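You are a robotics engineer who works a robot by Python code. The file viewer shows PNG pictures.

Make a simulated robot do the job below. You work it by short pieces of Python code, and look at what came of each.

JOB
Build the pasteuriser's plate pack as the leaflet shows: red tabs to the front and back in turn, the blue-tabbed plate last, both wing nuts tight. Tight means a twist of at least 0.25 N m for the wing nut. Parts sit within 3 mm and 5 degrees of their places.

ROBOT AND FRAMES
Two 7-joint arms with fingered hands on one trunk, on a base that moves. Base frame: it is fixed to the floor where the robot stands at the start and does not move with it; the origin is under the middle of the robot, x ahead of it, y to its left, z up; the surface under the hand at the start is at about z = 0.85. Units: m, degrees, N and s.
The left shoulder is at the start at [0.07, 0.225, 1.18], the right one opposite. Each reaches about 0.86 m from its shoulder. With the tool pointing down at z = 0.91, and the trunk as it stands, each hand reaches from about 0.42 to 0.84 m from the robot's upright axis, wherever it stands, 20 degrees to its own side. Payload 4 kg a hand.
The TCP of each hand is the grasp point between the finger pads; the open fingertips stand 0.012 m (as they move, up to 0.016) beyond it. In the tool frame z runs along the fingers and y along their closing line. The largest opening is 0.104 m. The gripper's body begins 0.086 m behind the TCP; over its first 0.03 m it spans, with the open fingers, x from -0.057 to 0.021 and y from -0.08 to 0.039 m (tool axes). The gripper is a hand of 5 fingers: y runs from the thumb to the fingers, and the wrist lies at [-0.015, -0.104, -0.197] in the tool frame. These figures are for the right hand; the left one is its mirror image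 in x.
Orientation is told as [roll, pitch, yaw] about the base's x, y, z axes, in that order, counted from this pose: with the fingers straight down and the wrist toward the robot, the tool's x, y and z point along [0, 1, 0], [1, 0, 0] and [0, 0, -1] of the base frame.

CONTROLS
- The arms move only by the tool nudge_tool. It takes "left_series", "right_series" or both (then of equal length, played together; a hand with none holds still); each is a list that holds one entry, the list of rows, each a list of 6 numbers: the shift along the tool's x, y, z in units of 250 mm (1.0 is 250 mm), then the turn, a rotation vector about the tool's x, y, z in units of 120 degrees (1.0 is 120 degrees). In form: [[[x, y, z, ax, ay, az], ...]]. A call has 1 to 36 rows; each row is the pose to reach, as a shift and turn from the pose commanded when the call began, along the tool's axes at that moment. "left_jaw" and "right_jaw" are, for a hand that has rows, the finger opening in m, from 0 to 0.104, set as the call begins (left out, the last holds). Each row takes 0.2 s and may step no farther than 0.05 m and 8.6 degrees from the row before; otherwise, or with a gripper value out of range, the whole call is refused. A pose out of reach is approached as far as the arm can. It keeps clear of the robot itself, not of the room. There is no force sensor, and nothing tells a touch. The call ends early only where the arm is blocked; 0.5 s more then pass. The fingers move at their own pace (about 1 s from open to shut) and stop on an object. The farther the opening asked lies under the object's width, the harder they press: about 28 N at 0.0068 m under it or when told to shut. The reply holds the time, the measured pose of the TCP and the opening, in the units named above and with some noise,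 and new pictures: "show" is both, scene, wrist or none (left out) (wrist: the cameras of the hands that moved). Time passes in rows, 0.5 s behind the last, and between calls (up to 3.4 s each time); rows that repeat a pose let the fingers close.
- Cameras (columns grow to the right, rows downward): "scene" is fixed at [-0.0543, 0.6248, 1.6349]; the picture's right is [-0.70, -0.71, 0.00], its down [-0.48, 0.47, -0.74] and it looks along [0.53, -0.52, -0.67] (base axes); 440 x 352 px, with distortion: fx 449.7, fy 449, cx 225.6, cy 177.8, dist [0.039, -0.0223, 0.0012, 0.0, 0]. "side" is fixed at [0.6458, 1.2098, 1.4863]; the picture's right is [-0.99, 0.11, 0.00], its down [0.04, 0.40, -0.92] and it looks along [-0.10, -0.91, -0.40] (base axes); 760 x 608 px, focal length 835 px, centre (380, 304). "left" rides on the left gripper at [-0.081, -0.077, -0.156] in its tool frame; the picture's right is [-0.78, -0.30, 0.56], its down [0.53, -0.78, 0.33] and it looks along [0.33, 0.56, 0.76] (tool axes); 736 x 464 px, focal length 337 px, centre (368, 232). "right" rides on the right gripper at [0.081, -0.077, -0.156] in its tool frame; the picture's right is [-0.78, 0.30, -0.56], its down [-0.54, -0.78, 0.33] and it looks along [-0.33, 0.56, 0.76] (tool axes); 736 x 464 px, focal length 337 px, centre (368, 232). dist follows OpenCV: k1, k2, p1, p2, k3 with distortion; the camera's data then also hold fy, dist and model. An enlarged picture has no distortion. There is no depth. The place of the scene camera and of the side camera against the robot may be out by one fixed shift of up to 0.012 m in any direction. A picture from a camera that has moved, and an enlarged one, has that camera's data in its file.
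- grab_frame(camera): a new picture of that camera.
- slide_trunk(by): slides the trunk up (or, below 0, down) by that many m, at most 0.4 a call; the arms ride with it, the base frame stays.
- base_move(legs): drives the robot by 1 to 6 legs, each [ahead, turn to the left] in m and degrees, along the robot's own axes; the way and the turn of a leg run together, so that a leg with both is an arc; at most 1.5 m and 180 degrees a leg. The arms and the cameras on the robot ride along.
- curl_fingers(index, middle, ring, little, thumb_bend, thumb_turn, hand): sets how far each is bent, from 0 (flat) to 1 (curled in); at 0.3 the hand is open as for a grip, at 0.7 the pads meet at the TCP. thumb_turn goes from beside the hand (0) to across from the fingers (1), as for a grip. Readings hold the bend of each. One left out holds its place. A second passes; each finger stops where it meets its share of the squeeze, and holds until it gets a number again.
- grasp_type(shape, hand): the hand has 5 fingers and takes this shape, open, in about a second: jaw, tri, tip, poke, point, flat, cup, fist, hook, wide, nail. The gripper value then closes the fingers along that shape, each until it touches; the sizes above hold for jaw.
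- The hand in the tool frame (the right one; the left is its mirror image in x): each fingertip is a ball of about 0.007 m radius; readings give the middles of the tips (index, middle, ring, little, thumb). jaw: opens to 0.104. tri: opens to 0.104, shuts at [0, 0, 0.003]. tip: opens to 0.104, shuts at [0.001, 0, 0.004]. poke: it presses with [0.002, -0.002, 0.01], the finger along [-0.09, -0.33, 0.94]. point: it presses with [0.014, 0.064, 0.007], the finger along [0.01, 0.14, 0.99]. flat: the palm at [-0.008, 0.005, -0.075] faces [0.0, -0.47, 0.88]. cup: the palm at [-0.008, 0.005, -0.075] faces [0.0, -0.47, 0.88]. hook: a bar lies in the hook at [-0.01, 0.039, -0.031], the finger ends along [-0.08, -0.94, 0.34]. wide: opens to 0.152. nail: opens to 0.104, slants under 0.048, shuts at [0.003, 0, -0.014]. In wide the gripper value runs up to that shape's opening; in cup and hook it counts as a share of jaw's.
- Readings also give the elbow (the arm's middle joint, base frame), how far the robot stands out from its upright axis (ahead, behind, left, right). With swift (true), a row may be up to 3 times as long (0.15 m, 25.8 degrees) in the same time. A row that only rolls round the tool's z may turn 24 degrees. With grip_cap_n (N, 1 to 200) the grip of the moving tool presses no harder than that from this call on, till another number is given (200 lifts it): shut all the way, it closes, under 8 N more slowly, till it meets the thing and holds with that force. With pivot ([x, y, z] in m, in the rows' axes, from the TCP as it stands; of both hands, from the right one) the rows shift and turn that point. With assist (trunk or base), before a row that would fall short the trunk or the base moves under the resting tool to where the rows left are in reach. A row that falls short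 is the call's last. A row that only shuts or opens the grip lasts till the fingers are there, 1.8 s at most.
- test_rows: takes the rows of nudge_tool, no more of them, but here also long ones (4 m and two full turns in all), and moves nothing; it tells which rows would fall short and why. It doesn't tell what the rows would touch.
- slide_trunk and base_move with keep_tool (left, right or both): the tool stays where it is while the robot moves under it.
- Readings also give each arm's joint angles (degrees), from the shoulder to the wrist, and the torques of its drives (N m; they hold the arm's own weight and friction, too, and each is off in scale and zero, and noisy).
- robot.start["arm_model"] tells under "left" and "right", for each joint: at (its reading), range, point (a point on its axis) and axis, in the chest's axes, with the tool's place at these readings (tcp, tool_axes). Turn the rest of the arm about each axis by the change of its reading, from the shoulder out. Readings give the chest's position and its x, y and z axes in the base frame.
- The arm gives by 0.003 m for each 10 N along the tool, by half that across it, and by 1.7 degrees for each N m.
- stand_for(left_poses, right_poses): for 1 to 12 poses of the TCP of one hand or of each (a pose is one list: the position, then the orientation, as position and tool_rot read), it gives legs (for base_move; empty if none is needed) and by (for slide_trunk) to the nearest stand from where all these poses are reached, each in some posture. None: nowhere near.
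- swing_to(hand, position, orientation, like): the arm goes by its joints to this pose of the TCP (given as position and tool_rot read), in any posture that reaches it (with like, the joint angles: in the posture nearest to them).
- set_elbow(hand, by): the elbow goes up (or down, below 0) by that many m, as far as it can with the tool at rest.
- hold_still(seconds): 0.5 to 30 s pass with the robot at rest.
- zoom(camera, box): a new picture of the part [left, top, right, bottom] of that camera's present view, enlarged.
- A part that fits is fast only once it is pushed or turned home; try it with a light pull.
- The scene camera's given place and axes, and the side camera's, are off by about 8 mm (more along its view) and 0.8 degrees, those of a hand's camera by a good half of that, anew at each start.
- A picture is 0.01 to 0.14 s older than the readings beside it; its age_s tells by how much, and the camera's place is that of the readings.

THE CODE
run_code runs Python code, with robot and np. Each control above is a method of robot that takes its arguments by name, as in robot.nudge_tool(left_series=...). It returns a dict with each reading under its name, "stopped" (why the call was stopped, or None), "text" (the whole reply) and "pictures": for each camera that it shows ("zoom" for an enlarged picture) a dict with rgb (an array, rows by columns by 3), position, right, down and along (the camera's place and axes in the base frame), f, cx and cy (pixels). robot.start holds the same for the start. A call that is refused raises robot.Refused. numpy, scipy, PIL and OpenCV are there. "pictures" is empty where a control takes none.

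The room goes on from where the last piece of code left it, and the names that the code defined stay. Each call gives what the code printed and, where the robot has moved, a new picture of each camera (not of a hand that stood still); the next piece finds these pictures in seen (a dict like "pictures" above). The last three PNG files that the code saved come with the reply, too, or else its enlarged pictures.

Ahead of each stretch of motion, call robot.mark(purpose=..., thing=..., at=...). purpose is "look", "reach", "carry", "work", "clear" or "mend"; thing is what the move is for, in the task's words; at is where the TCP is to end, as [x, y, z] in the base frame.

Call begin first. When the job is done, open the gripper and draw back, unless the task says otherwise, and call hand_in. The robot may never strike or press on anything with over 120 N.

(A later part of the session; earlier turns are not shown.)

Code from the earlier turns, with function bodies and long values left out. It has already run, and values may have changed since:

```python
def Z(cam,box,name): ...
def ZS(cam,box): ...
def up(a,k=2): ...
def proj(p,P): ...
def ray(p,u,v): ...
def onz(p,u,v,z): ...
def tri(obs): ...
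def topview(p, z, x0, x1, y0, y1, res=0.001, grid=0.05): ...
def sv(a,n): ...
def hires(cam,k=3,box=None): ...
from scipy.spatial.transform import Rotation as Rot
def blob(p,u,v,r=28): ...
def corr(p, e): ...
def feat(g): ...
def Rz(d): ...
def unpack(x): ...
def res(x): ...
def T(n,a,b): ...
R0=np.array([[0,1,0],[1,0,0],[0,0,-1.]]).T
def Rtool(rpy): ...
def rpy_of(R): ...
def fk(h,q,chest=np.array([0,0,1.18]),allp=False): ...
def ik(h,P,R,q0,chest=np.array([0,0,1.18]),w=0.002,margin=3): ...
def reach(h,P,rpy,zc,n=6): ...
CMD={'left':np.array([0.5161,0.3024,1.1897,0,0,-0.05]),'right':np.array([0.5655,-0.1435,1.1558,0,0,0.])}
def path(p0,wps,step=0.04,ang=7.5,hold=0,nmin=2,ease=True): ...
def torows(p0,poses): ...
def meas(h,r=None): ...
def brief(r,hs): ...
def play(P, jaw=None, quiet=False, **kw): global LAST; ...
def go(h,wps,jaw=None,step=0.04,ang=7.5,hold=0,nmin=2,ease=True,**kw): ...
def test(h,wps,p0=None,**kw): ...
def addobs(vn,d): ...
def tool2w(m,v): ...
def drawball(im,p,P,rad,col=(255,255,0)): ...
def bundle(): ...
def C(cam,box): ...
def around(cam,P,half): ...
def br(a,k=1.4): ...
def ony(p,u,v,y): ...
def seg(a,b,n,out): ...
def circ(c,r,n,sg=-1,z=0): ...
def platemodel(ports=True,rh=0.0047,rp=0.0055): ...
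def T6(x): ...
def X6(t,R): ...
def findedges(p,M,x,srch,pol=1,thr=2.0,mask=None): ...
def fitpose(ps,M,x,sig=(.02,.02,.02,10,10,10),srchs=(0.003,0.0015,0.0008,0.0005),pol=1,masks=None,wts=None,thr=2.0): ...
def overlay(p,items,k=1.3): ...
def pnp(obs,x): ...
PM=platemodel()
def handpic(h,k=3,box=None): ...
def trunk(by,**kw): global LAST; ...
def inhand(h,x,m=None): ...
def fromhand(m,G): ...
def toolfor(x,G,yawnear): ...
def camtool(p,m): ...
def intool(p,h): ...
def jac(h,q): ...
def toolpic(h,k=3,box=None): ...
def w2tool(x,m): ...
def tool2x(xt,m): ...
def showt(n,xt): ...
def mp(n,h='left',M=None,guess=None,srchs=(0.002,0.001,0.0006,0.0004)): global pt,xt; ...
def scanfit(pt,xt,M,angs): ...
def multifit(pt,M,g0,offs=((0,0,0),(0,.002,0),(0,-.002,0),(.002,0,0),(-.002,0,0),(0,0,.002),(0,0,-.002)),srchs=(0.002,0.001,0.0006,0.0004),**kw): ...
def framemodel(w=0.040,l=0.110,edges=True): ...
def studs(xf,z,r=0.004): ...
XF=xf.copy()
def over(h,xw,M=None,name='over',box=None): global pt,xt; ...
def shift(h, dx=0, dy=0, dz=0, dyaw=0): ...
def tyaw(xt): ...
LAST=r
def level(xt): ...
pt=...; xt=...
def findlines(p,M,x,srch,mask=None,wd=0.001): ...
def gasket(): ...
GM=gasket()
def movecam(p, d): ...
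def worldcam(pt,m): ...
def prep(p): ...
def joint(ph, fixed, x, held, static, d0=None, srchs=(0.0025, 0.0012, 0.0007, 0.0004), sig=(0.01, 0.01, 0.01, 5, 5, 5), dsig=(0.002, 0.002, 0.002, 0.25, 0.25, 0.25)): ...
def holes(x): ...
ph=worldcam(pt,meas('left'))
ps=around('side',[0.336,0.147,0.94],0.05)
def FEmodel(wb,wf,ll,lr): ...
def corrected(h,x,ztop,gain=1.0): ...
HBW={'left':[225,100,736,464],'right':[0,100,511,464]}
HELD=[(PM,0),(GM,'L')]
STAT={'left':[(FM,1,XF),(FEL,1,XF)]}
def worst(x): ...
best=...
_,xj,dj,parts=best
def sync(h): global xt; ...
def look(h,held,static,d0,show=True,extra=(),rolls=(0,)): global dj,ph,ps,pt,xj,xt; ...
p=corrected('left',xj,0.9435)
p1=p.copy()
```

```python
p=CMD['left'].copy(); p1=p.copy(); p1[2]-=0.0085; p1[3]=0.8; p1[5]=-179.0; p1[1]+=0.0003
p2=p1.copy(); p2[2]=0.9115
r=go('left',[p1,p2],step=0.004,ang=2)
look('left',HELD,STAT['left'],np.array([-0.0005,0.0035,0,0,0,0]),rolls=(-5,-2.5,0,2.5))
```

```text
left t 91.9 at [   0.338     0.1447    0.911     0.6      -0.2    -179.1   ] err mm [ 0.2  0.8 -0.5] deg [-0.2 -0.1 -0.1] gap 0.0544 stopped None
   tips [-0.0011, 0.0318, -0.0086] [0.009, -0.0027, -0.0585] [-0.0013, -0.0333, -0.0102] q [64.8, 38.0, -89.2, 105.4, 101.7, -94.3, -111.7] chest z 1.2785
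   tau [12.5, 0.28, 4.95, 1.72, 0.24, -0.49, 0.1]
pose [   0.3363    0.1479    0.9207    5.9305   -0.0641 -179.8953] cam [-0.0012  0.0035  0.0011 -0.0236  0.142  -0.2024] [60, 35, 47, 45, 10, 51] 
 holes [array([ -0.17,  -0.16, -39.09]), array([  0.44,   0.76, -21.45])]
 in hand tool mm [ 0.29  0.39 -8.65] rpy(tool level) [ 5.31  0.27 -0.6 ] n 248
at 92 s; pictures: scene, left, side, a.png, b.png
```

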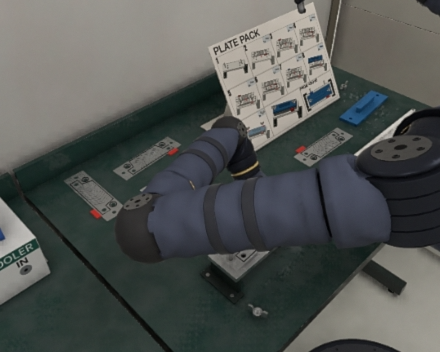

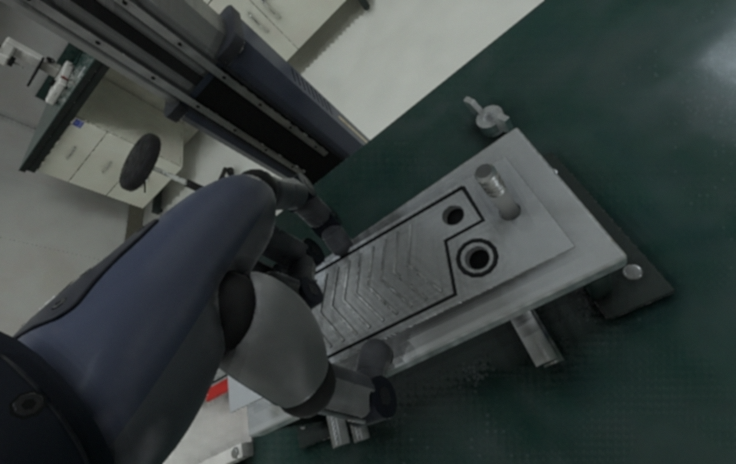

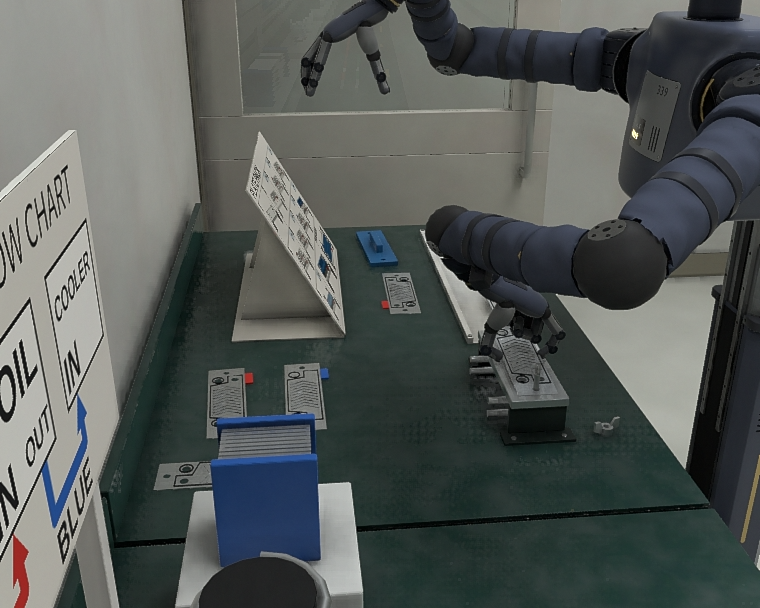

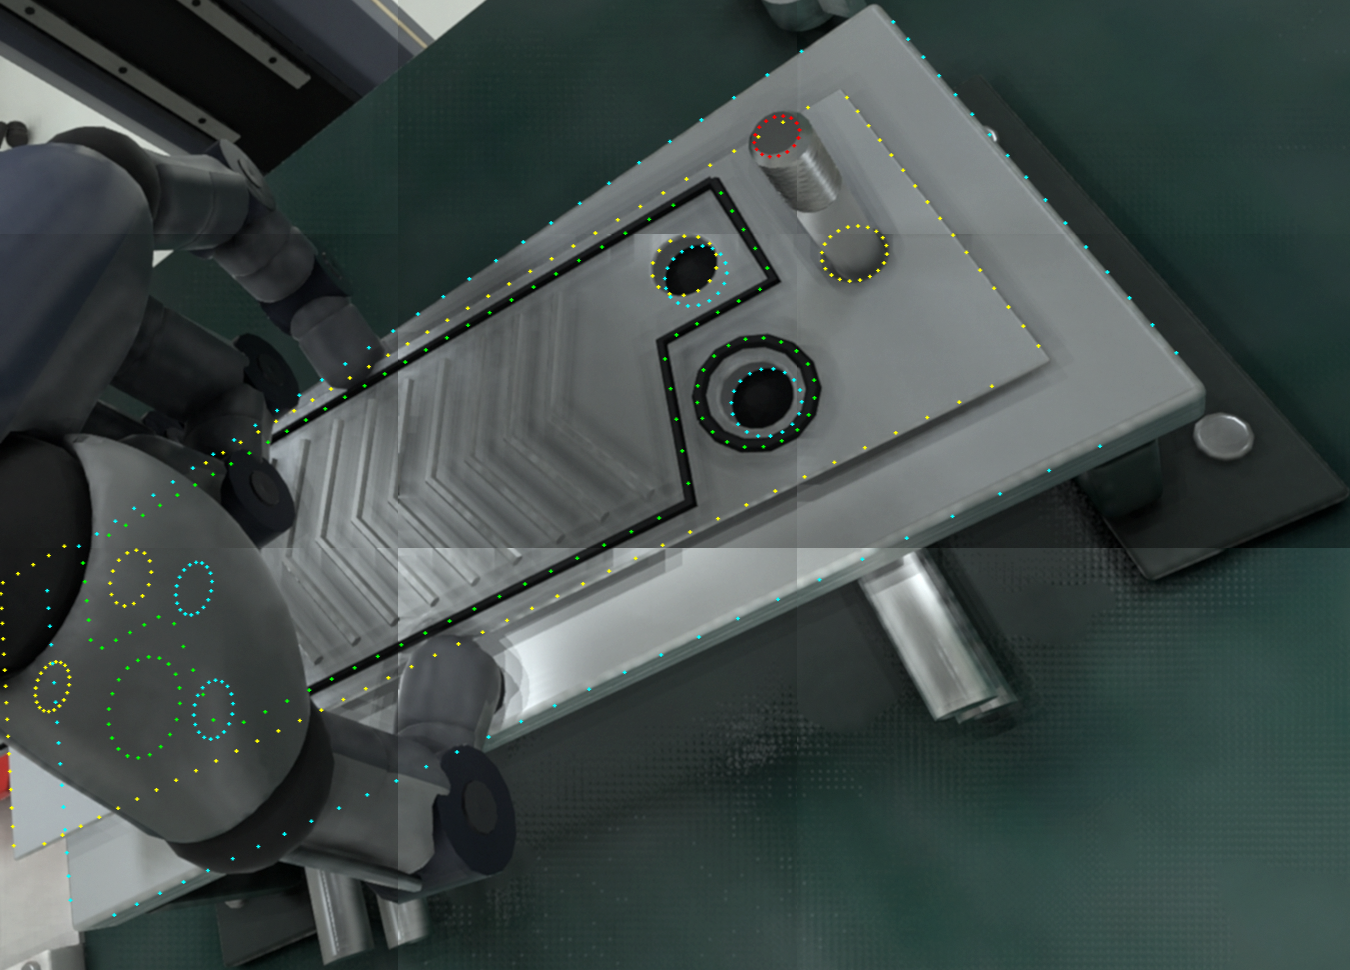

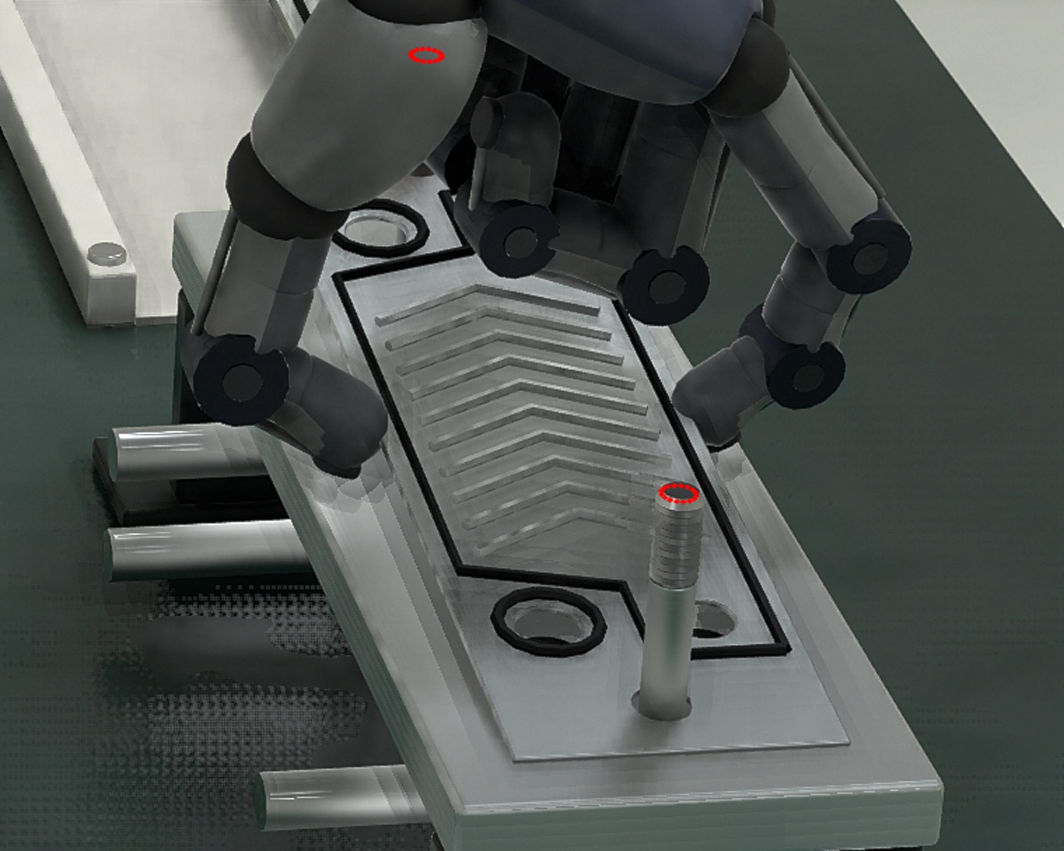

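```python
robot.mark(purpose='clear',thing='first red-tabbed plate',at=[0.338,0.144,0.945])
p=CMD['left'].copy(); p1=p.copy(); p1[2]+=0.004; p2=p.copy(); p2[2]=0.945; p2[3]=0
r=go('left',[p1,p2],jaw=0.064,step=0.006,grip_cap_n=200)
def stackfit(n,yaw,M=None):
    ps=around('side',[0.336,0.147,0.92],0.05); prep(ps)
    x=np.array([XF[0],XF[1],XF[2]+0.0008+0.003*n,0,0,yaw]); 
    sv(up(overlay(ps,[(M or PM,x,(255,255,0))],1.2),1.5),'b.png'); return ps
ps=stackfit(0,179.9)
for zc in (1.18,1.21,1.24):
    out=[]
    for n,P,o in [('B',[.768,.103,.845],[-4,0,4]),('C90',[.716,.297,.845],[4,0,90]),('rail90',[.40,-.095,.85],[4,0,90]),('rail-90',[.408,-.095,.85],[-4,0,-90]),('E',[.29,-.104,.855],[0,0,0]),('frame',[.336,.145,.975],[0,0,180]),('frame lo',[.336,.145,.91],[0,0,180])]:
        q,e=reach('left',P,o,zc,4); out.append((n,'ok %d'%q[3] if e<0.05 else round(e,1)))
    print(zc,out)
```

```text
left t 94.0 at [   0.3364    0.1441    0.9453    0.       -0.3    -179.    ] err mm [-1.4  0.2  0.3] deg [ 0.  -0.2  0. ] gap 0.064 stopped None
   tips [0.0003, 0.0384, -0.0027] [0.0096, -0.0036, -0.0464] [-0.0002, -0.0401, -0.0034] q [67.5, 38.4, -87.2, 108.1, 104.9, -97.1, -108.2] chest z 1.2785
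   tau [12.67, -0.72, 5.08, 1.23, 0.36, -0.2, -0.05]
1.18 [('B', 'ok 39'), ('C90', np.float64(1.3)), ('rail90', 'ok 68'), ('rail-90', 'ok 99'), ('E', 'ok 119'), ('frame', 'ok 113'), ('frame lo', 'ok 112')]
1.21 [('B', 'ok 33'), ('C90', np.float64(1.8)), ('rail90', 'ok 65'), ('rail-90', 'ok 96'), ('E', 'ok 116'), ('frame', 'ok 113'), ('frame lo', 'ok 110')]
1.24 [('B', 'ok 25'), ('C90', np.float64(2.3)), ('rail90', 'ok 61'), ('rail-90', 'ok 93'), ('E', 'ok 113'), ('frame', 'ok 112'), ('frame lo', 'ok 108')]
at 94 s; pictures: scene, left, side, b.png
```

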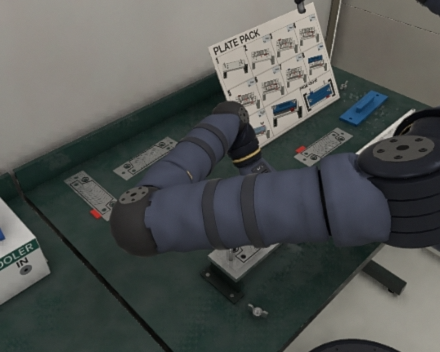

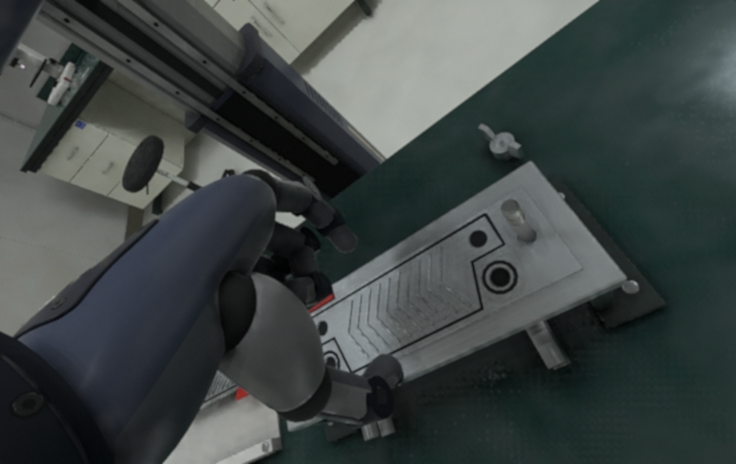

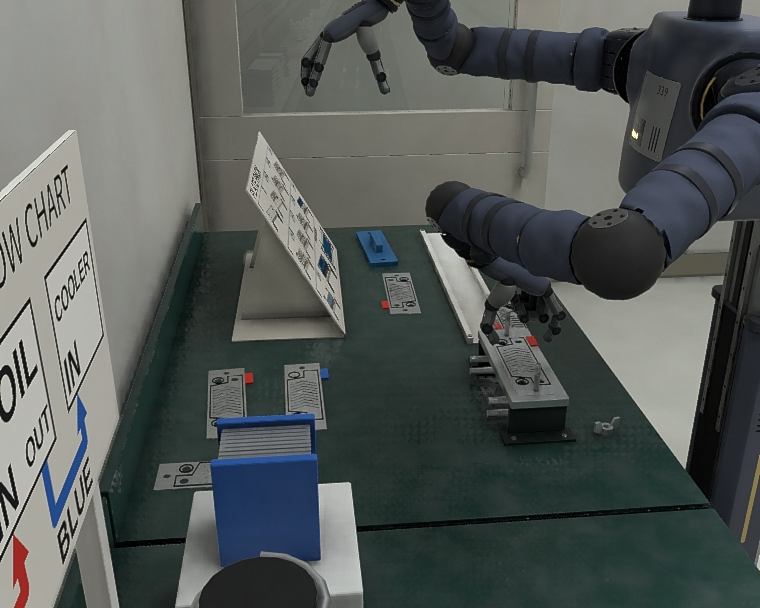

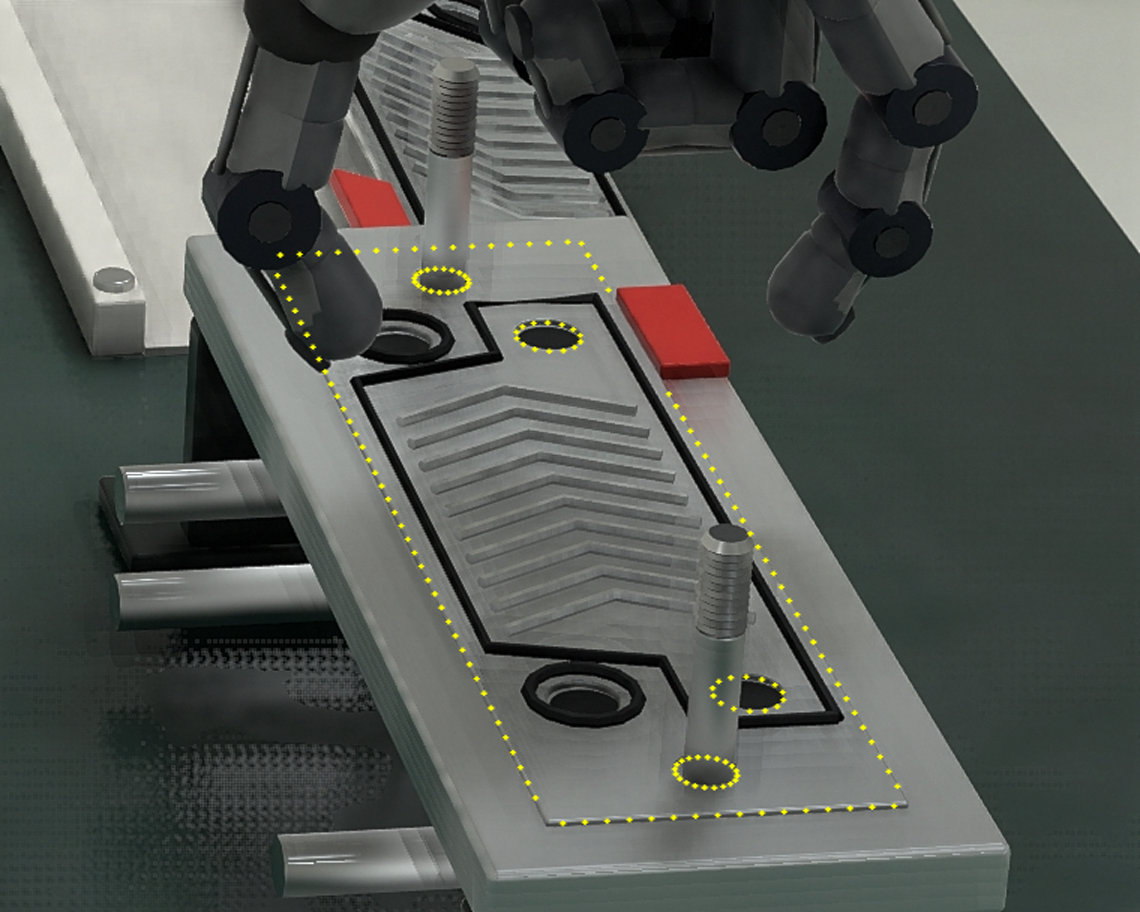

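```python
def pinchpoint(xw,yawh,off):
    return np.array(xw[:2])+(Rz(yawh)@[0,off,0])[:2]
xB=np.array([0.7678,0.1153,0.8505,0,0,184.1]); c=pinchpoint(xB,4.1,-0.012)
robot.mark(purpose='reach',thing='second red-tabbed plate',at=[c[0],c[1],0.845])
WP=[[0.365,0.144,0.985,0,0,-165],[0.56,0.125,0.97,-2,0,-80],[c[0],c[1],0.913,-4,0,4.1]]
t=test('left',WP,ang=8.3)
if 'every row is in reach' in t['text']:
    r=go('left',WP,jaw=0.053,ang=8.3)
    r=trunk(-0.05)
    xw=over('left',xB); print(xw); sv(overlay(pt,[(PM,xt,(255,255,0))]),'a.png')
```

```text
25 every row is in reach
left fingertips at the last pose, as now bent (base frame): [[0.807, 0.107, 0.914], [0.764, 0.116, 0.959], [0.759, 0.132, 0.965], [0.757, 0.144, 0.972], [0.728, 0.101, 0.915]]
left t 99.5 at [ 0.7678  0.1044  0.9112 -4.1     0.1     4.3   ] err mm [-0.9  1.1 -1.8] deg [-0.1  0.1  0.2] gap 0.0529 stopped None
   tips [0.0002, 0.0324, -0.01] [0.0088, -0.0036, -0.0472] [0.0, -0.0353, -0.0115] q [73.5, 6.9, -88.3, 33.4, 58.8, -44.2, 44.6] chest z 1.2778
   tau [21.53, -1.53, 2.78, 0.54, -0.64, 0.53, 0.04]
left t 100.7 at [ 0.7678  0.1026  0.8623 -4.1     0.      4.3   ] err mm [-0.9 -0.7 -0.7] deg [-0.1  0.   0.2] gap 0.0529 stopped None
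   tips [0.0002, 0.0324, -0.01] [0.0088, -0.0036, -0.0472] [0.0, -0.0353, -0.0115] q [74.3, 6.9, -91.2, 33.2, 61.0, -43.4, 45.2] chest z 1.229
   tau [20.72, -2.07, 3.29, -0.23, -0.52, 0.66, -0.05]
right t 100.7 at [ 0.566  -0.1433  1.2063  0.      0.      0.    ] err mm [0.5 0.2 0.5] deg [0. 0. 0.] gap 0.1033 stopped None
   tips [0.0052, 0.0577, 0.0026] [-0.0113, 0.0591, 0.0038] [0.0005, -0.0595, 0.0019] q [88.7, 33.9, -55.7, 102.2, -119.1, 105.2, -125.3] chest z 1.229
   tau [16.69, 0.51, 5.82, 0.51, -0.76, -0.61, 0.03]
over tool mm [12.98 -1.35 10.38] rpy(tool level) [ -4.05   0.68 179.86] n 87
[   0.7655    0.1147    0.851     0.0508    0.6902 -175.7907]
at 101 s; pictures: scene, right, left, side, a.png
```

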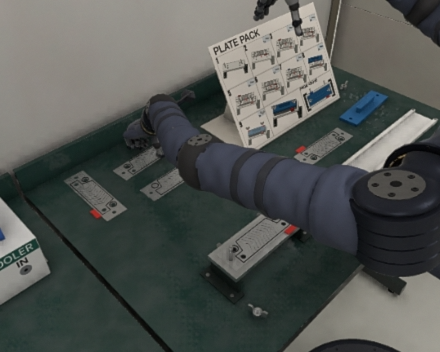

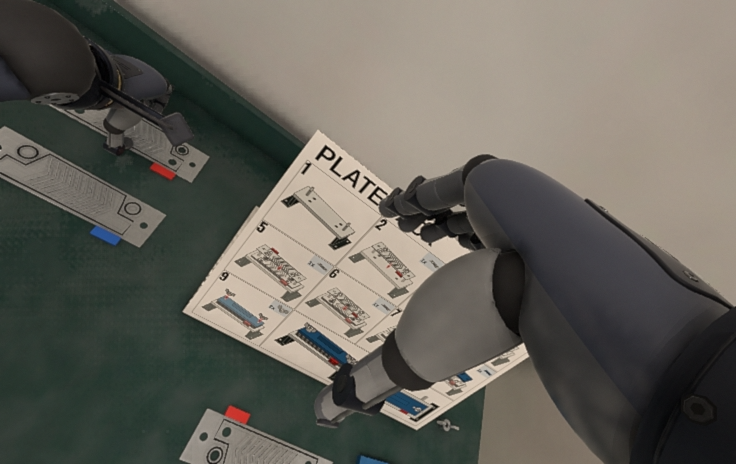

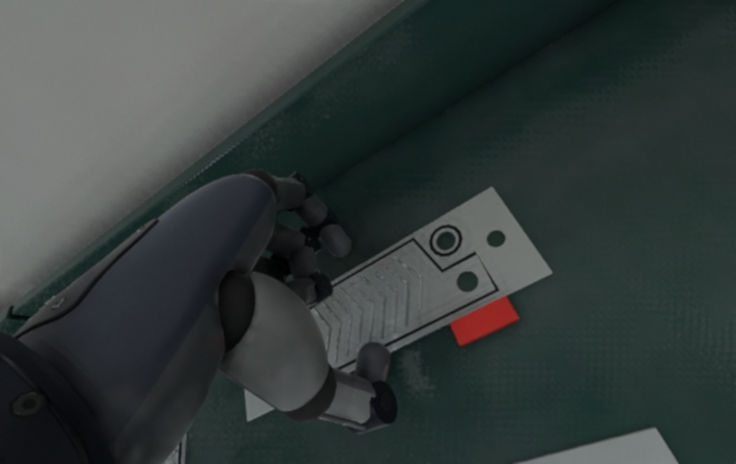

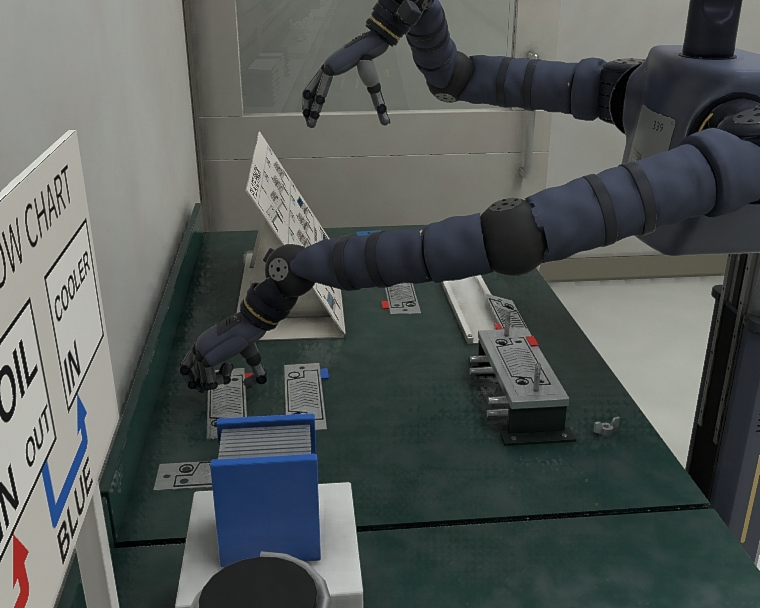

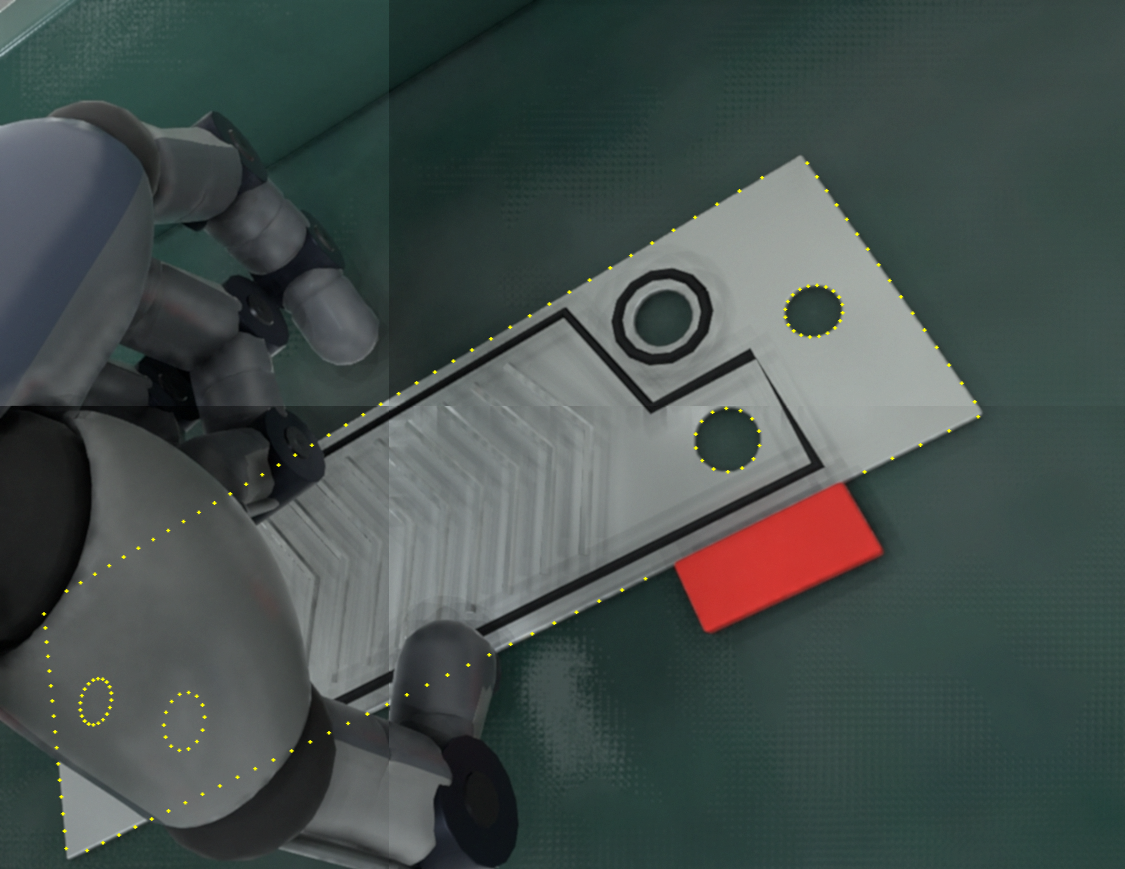

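```python
def stage1(h,rollup,M=None):
    global xt,pt
    M=M or PM
    p=shift(h,0,xt[1]-0.0002,0,tyaw(xt)); t,R=T6(xt); n=R[:,2]; z0=(t@n)/n[2]   # plate's height under the TCP
    p[2]=CMD[h][2]-(z0+0.0080); zp=p[2]
    go(h,[p],step=0.008); p[2]=zp-0.001
    r=go(h,[p],jaw=0.0,grip_cap_n=5,nmin=1,hold=2)
    g0=xt.copy(); g0[1]=0; g0[2]+=-0.0051-z0; pt=toolpic(h); xt=multifit(pt,M,g0); showt('gripped',xt)
    if not 0.047<r[h+'_finger_gap']<0.0525: print('odd gap'); return False
    p[2]=zp+0.0165; p[3]=rollup
    r=go(h,[p],step=0.005,grip_cap_n=2.5)
    g0=xt.copy(); g0[2]+=0.0015; pt=toolpic(h); xt=scanfit(pt,g0,M,[-4,-2,0,2,4]); showt('lifted',xt); print(tool2x(xt,meas(h)))
    sv(overlay(pt,[(M,xt,(255,255,0))]),'a.png'); return r[h+'_finger_gap']>0.047
ok=stage1('left',-8); print(ok,CMD['left'])
```

```text
left t 101.9 at [ 0.767   0.1022  0.8478 -4.2    -0.2     4.3   ] err mm [-0.1 -1.   4.1] deg [-0.2 -0.2  0.3] gap 0.0527 stopped None
   tips [-0.0002, 0.0334, -0.0099] [0.0088, -0.0036, -0.0472] [0.0002, -0.0342, -0.0118] q [72.7, 5.7, -90.9, 30.8, 60.6, -41.6, 44.5] chest z 1.2291
   tau [16.65, -1.79, 1.62, 0.18, -0.35, -0.06, -0.05]
left t 102.9 at [ 0.7668  0.1028  0.8464 -4.     -0.2     4.4   ] err mm [-0.3 -0.4  3.7] deg [ 0.  -0.2  0.4] gap 0.05 stopped None
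   tips [-0.0003, 0.0316, -0.0124] [0.0093, -0.0048, -0.052] [-0.001, -0.0317, -0.0125] q [72.6, 5.5, -90.8, 30.3, 60.6, -41.3, 44.4] chest z 1.229
   tau [16.48, -2.8, 1.98, -0.16, -0.2, 0.15, -0.11]
gripped tool mm [11.65  0.06 -6.79] rpy(tool level) [  -4.45    0.17 -179.92] n 83
left t 104.3 at [ 0.7668  0.1053  0.8596 -7.8     0.      4.2   ] err mm [-0.3  2.1 -0.6] deg [0.2 0.  0.2] gap 0.0502 stopped None
   tips [-0.0003, 0.0316, -0.0124] [0.0085, -0.0038, -0.0527] [-0.001, -0.0317, -0.0125] q [73.1, 9.3, -89.0, 35.8, 61.6, -41.4, 45.2] chest z 1.2282
   tau [21.5, -2.1, 3.64, 0.12, -0.45, 0.58, -0.03]
lifted tool mm [11.81 -0.07 -4.37] rpy(tool level) [  -1.58    0.74 -179.68] n 70
[   0.7658    0.1176    0.8623    6.2236    0.6852 -175.3811]
True [ 0.7671  0.1032  0.8602 -8.      0.      3.9602]
at 104 s; pictures: scene, left, side, a.png
```

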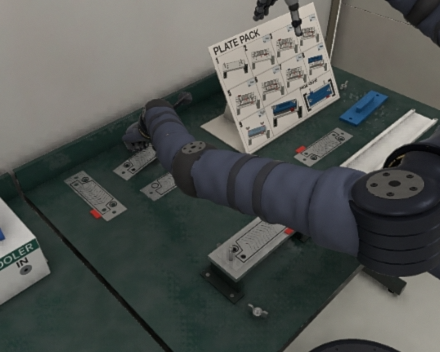

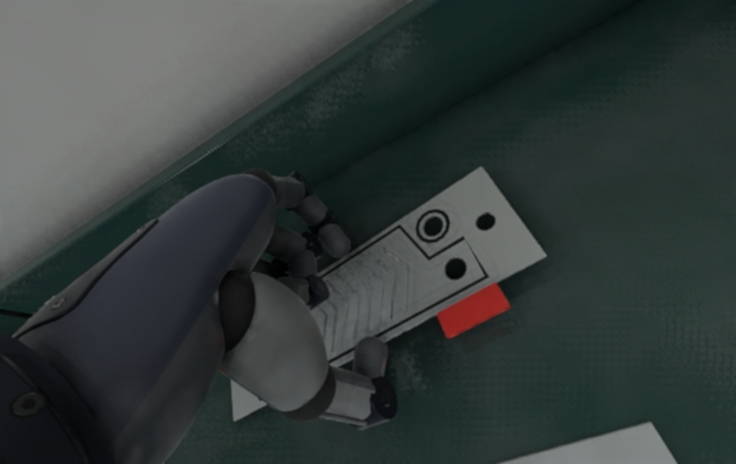

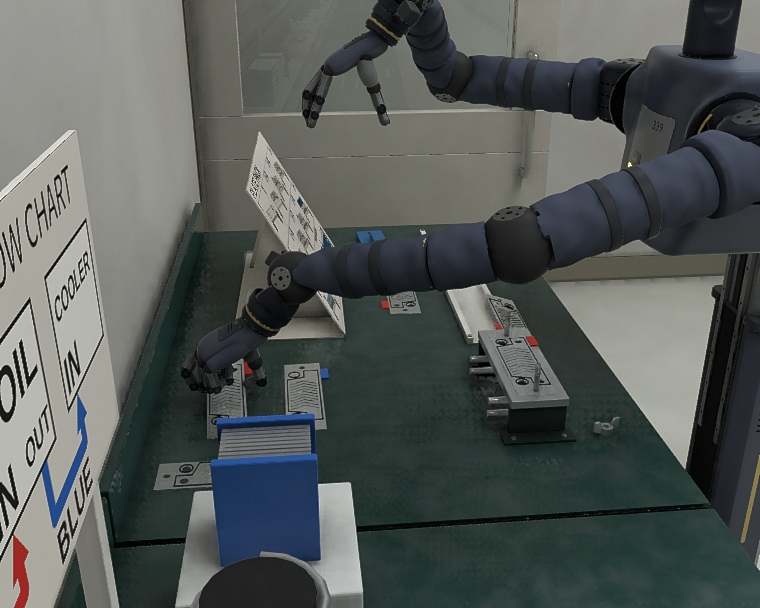

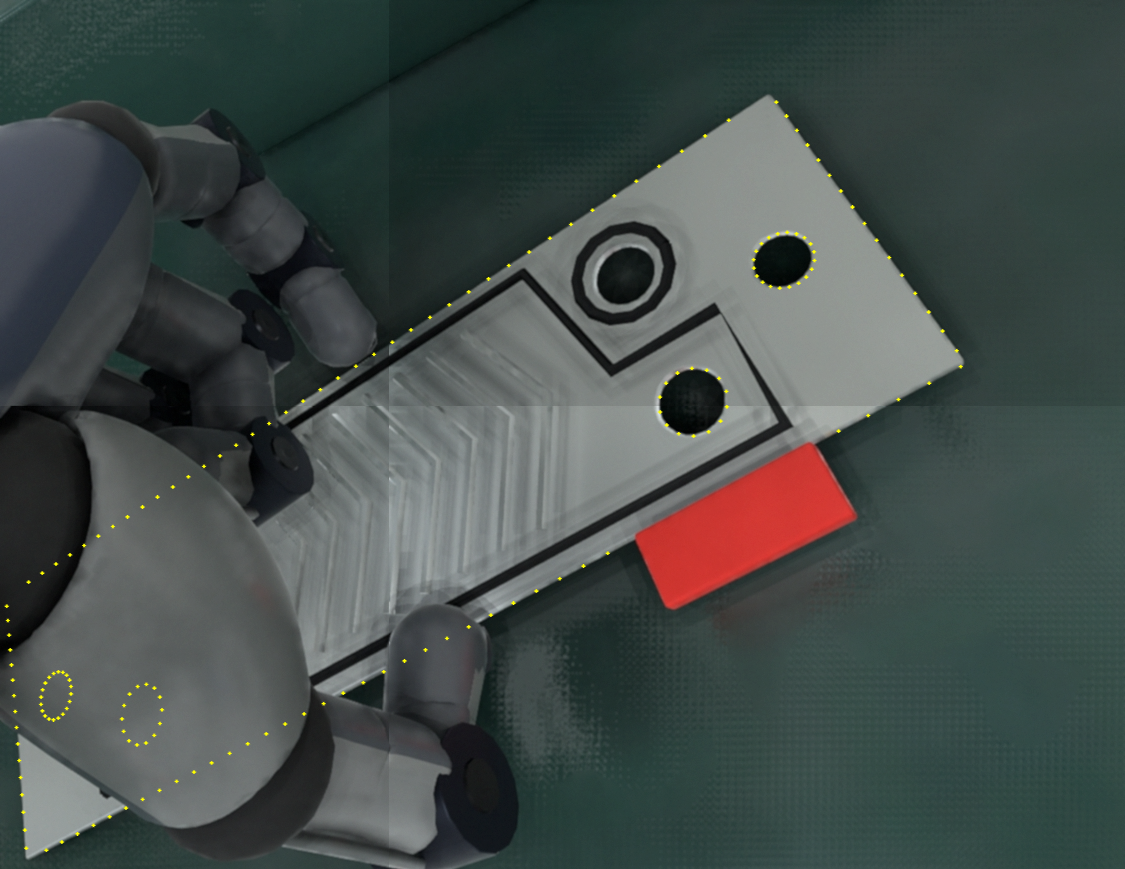

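```python
robot.mark(purpose='carry',thing='second red-tabbed plate, onto the rail for a deeper grip',at=[0.408,-0.095,0.856])
WP=[[0.735,0.085,0.8615,-8,0,-33],[0.67,0.065,0.862,-8,0,-73],[0.58,0.05,0.862,-8,0,-88],[0.475,-0.025,0.861,-8,0,-89],[0.408,-0.095,0.8605,-8,0,-90]]
t=test('left',WP,step=0.02,ang=5)
if 'every row is in reach' in t['text']:
    r=go('left',WP,step=0.02,ang=5)
    pt=toolpic('left'); xt=multifit(pt,PM,xt,pol=0); showt('at rail',xt); print(tool2x(xt,meas('left')))
    sv(overlay(pt,[(PM,xt,(255,255,0))],1.0),'a.png')
```

```text
34 every row is in reach
left fingertips at the last pose, as now bent (base frame): [[0.41, -0.127, 0.871], [0.424, -0.091, 0.911], [0.441, -0.089, 0.916], [0.453, -0.087, 0.92], [0.409, -0.063, 0.872]]
left t 111.5 at [  0.4077  -0.0937   0.8595  -7.9      0.     -89.9   ] err mm [-0.3  1.3 -1. ] deg [0.1 0.  0.1] gap 0.0502 stopped None
   tips [-0.0003, 0.0316, -0.0124] [0.0089, -0.0042, -0.0518] [-0.001, -0.0317, -0.0125] q [57.1, 16.8, -79.9, 92.7, 78.2, -58.1, -20.0] chest z 1.2299
   tau [14.22, -2.82, 6.3, 3.49, 0.2, 0.62, 0.02]
at rail tool mm [12.09 -0.03 -4.  ] rpy(tool level) [  -1.97    1.07 -179.53] n 65
[ 0.4202 -0.0936  0.8618  5.928   0.991  90.717 ]
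at 112 s; pictures: scene, left, side, a.png
```

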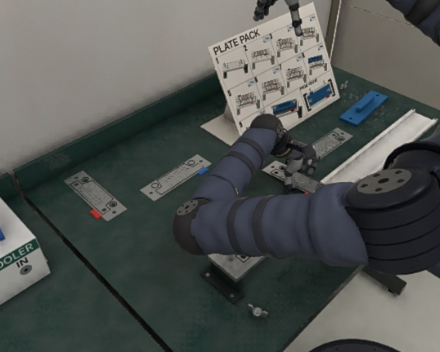

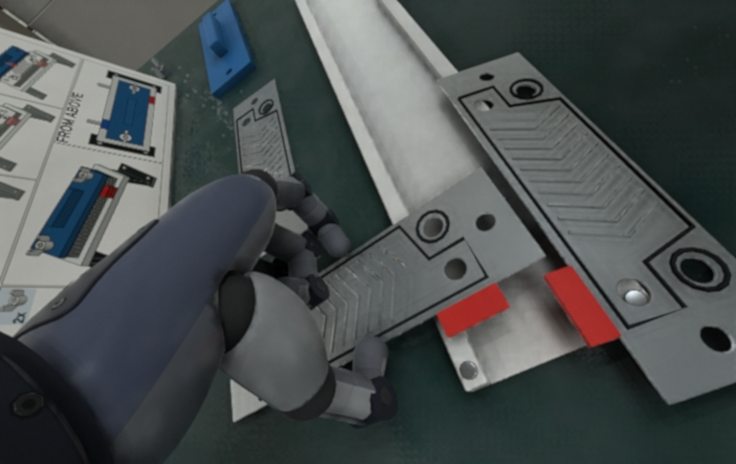

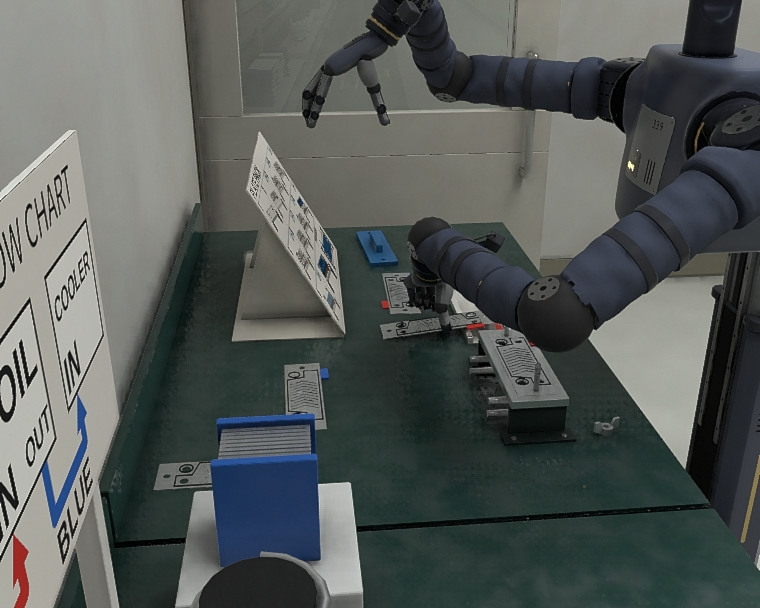

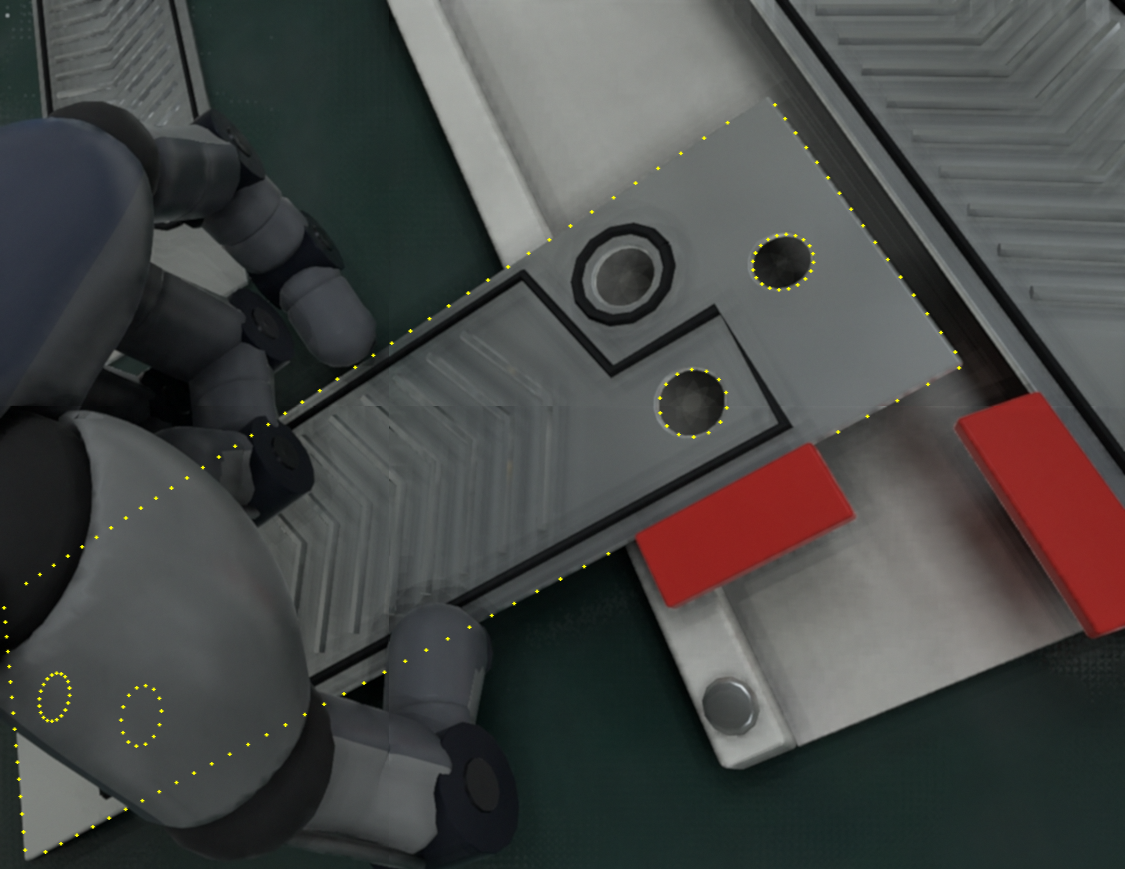

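```python
print(LAST['left_elbow'])
def fit2(pt,g0,M=None,offs=((0,0,0),(0,.002,0),(0,-.002,0),(.002,0,0),(-.002,0,0),(0,0,.002),(0,0,-.002)),rolls=(0,)):
    # plate outline plus gasket, hand camera only, in the tool frame
    best=None; M=M or PM
    for rl in rolls:
      for o in offs:
        y=np.array(g0,float); y[:3]+=o
        if rl: y=X6(y[:3],Rot.from_rotvec([0,np.radians(rl),0]).as_matrix()@T6(y)[1])
        y,d=joint(pt,[],y,[(M,0),(GM,'L')],[],dsig=[1e-7]*3+[1e-5]*3,srchs=(0.002,0.001,0.0005))
        if best is None or joint.n>best[0]: best=(joint.n,y)
    fitpose.n=best[0]; return best[1]
def stage2(h,name,M=None,cap=16):
    global xt,pt
    M=M or PM; sg=1 if h=='left' else -1
    x=tool2x(xt,meas(h)); p=CMD[h].copy(); off=xt[0]
    p[2]=0.8560; p[3]=-4.3*sg; go(h,[p],step=0.004)
    robot.mark(purpose='reach',thing=name+', deeper grip',at=[float(x[0]),float(x[1]),0.851])
    u=Rz(p[5])@[0,1,0]; p1=p.copy(); p1[:3]+=0.16*off*u; p1[2]=0.8558; p2=p.copy(); p2[:3]+=(off+0.0003*sg)*u; p2[2]=0.8545
    go(h,[p1,p2],jaw=0.061,step=0.005,grip_cap_n=200)
    g0=xt.copy(); g0[:3]=[0,-0.0005,-0.0047]; g0=X6(g0[:3],R0.T@Rz(0 if abs(Rot.from_matrix(R0@T6(xt)[1]).as_euler('xyz',degrees=True)[2])<90 else 180))
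    pt=toolpic(h); xt=fit2(pt,g0,M); showt('on rail',xt)
    if fitpose.n<60 or abs(xt[0])>0.004 or abs(xt[1])>0.004: sv(overlay(pt,[(M,xt,(255,255,0))],1.0),'a.png'); return False
    p=shift(h,xt[0],0,0); p[2]=0.8510
    go(h,[p],jaw=0.0,grip_cap_n=cap,nmin=1,hold=2)
    g0=xt.copy(); g0[0]=0; g0[2]-=0.004; pt=toolpic(h); xt=fit2(pt,g0,M); showt('gripped',xt)
    if not 0.052<LAST[h+'_finger_gap']<0.058: return False
    robot.mark(purpose='carry',thing=name,at=[0.336,0.145,0.912])
    return True
ok=stage2('left','second red-tabbed plate, tab to the back'); print(ok)
sv(overlay(pt,[(PM,xt,(255,255,0))],1.0),'a.png')
```

```text
[0.3419, 0.3009, 1.0574]
left t 112.4 at [  0.4072  -0.0947   0.8564  -4.3     -0.2    -90.1   ] err mm [-0.8  0.3  0.4] deg [ 0.  -0.2 -0.1] gap 0.0501 stopped None
   tips [-0.0006, 0.0318, -0.0124] [0.0089, -0.0042, -0.0518] [-0.001, -0.0317, -0.0125] q [57.6, 17.5, -81.9, 95.1, 73.9, -55.7, -17.8] chest z 1.2295
   tau [13.24, -2.04, 5.38, 2.74, -0.2, 0.52, 0.0]
left t 113.6 at [  0.4204  -0.0947   0.8556  -4.3     -0.1    -90.    ] err mm [0.  0.3 1.1] deg [ 0.  -0.1  0. ] gap 0.0606 stopped None
   tips [0.0001, 0.0368, -0.0042] [0.0093, -0.0043, -0.0499] [-0.0002, -0.0367, -0.0054] q [57.9, 16.8, -81.3, 92.4, 75.5, -55.8, -20.2] chest z 1.2295
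   tau [14.38, -2.28, 4.99, 2.56, -0.38, 0.31, -0.04]
on rail tool mm [ 0.73 -0.5  -5.02] rpy(tool level) [   0.58    0.62 -179.6 ] n 100
left t 114.7 at [  0.4227  -0.0942   0.8513  -4.4      0.     -90.    ] err mm [1.6 0.8 0.3] deg [-0.1  0.   0. ] gap 0.0553 stopped None
   tips [-0.0003, 0.0322, -0.0091] [0.0094, -0.0043, -0.0532] [0.0, -0.0332, -0.01] q [57.6, 16.7, -81.4, 91.8, 75.6, -55.5, -20.8] chest z 1.2294
   tau [14.27, -3.1, 5.38, 2.74, -0.07, 0.63, 0.01]
gripped tool mm [-0.49 -0.76 -8.97] rpy(tool level) [   0.74    0.15 -179.98] n 105
True
at 115 s; pictures: scene, left, side, a.png
```

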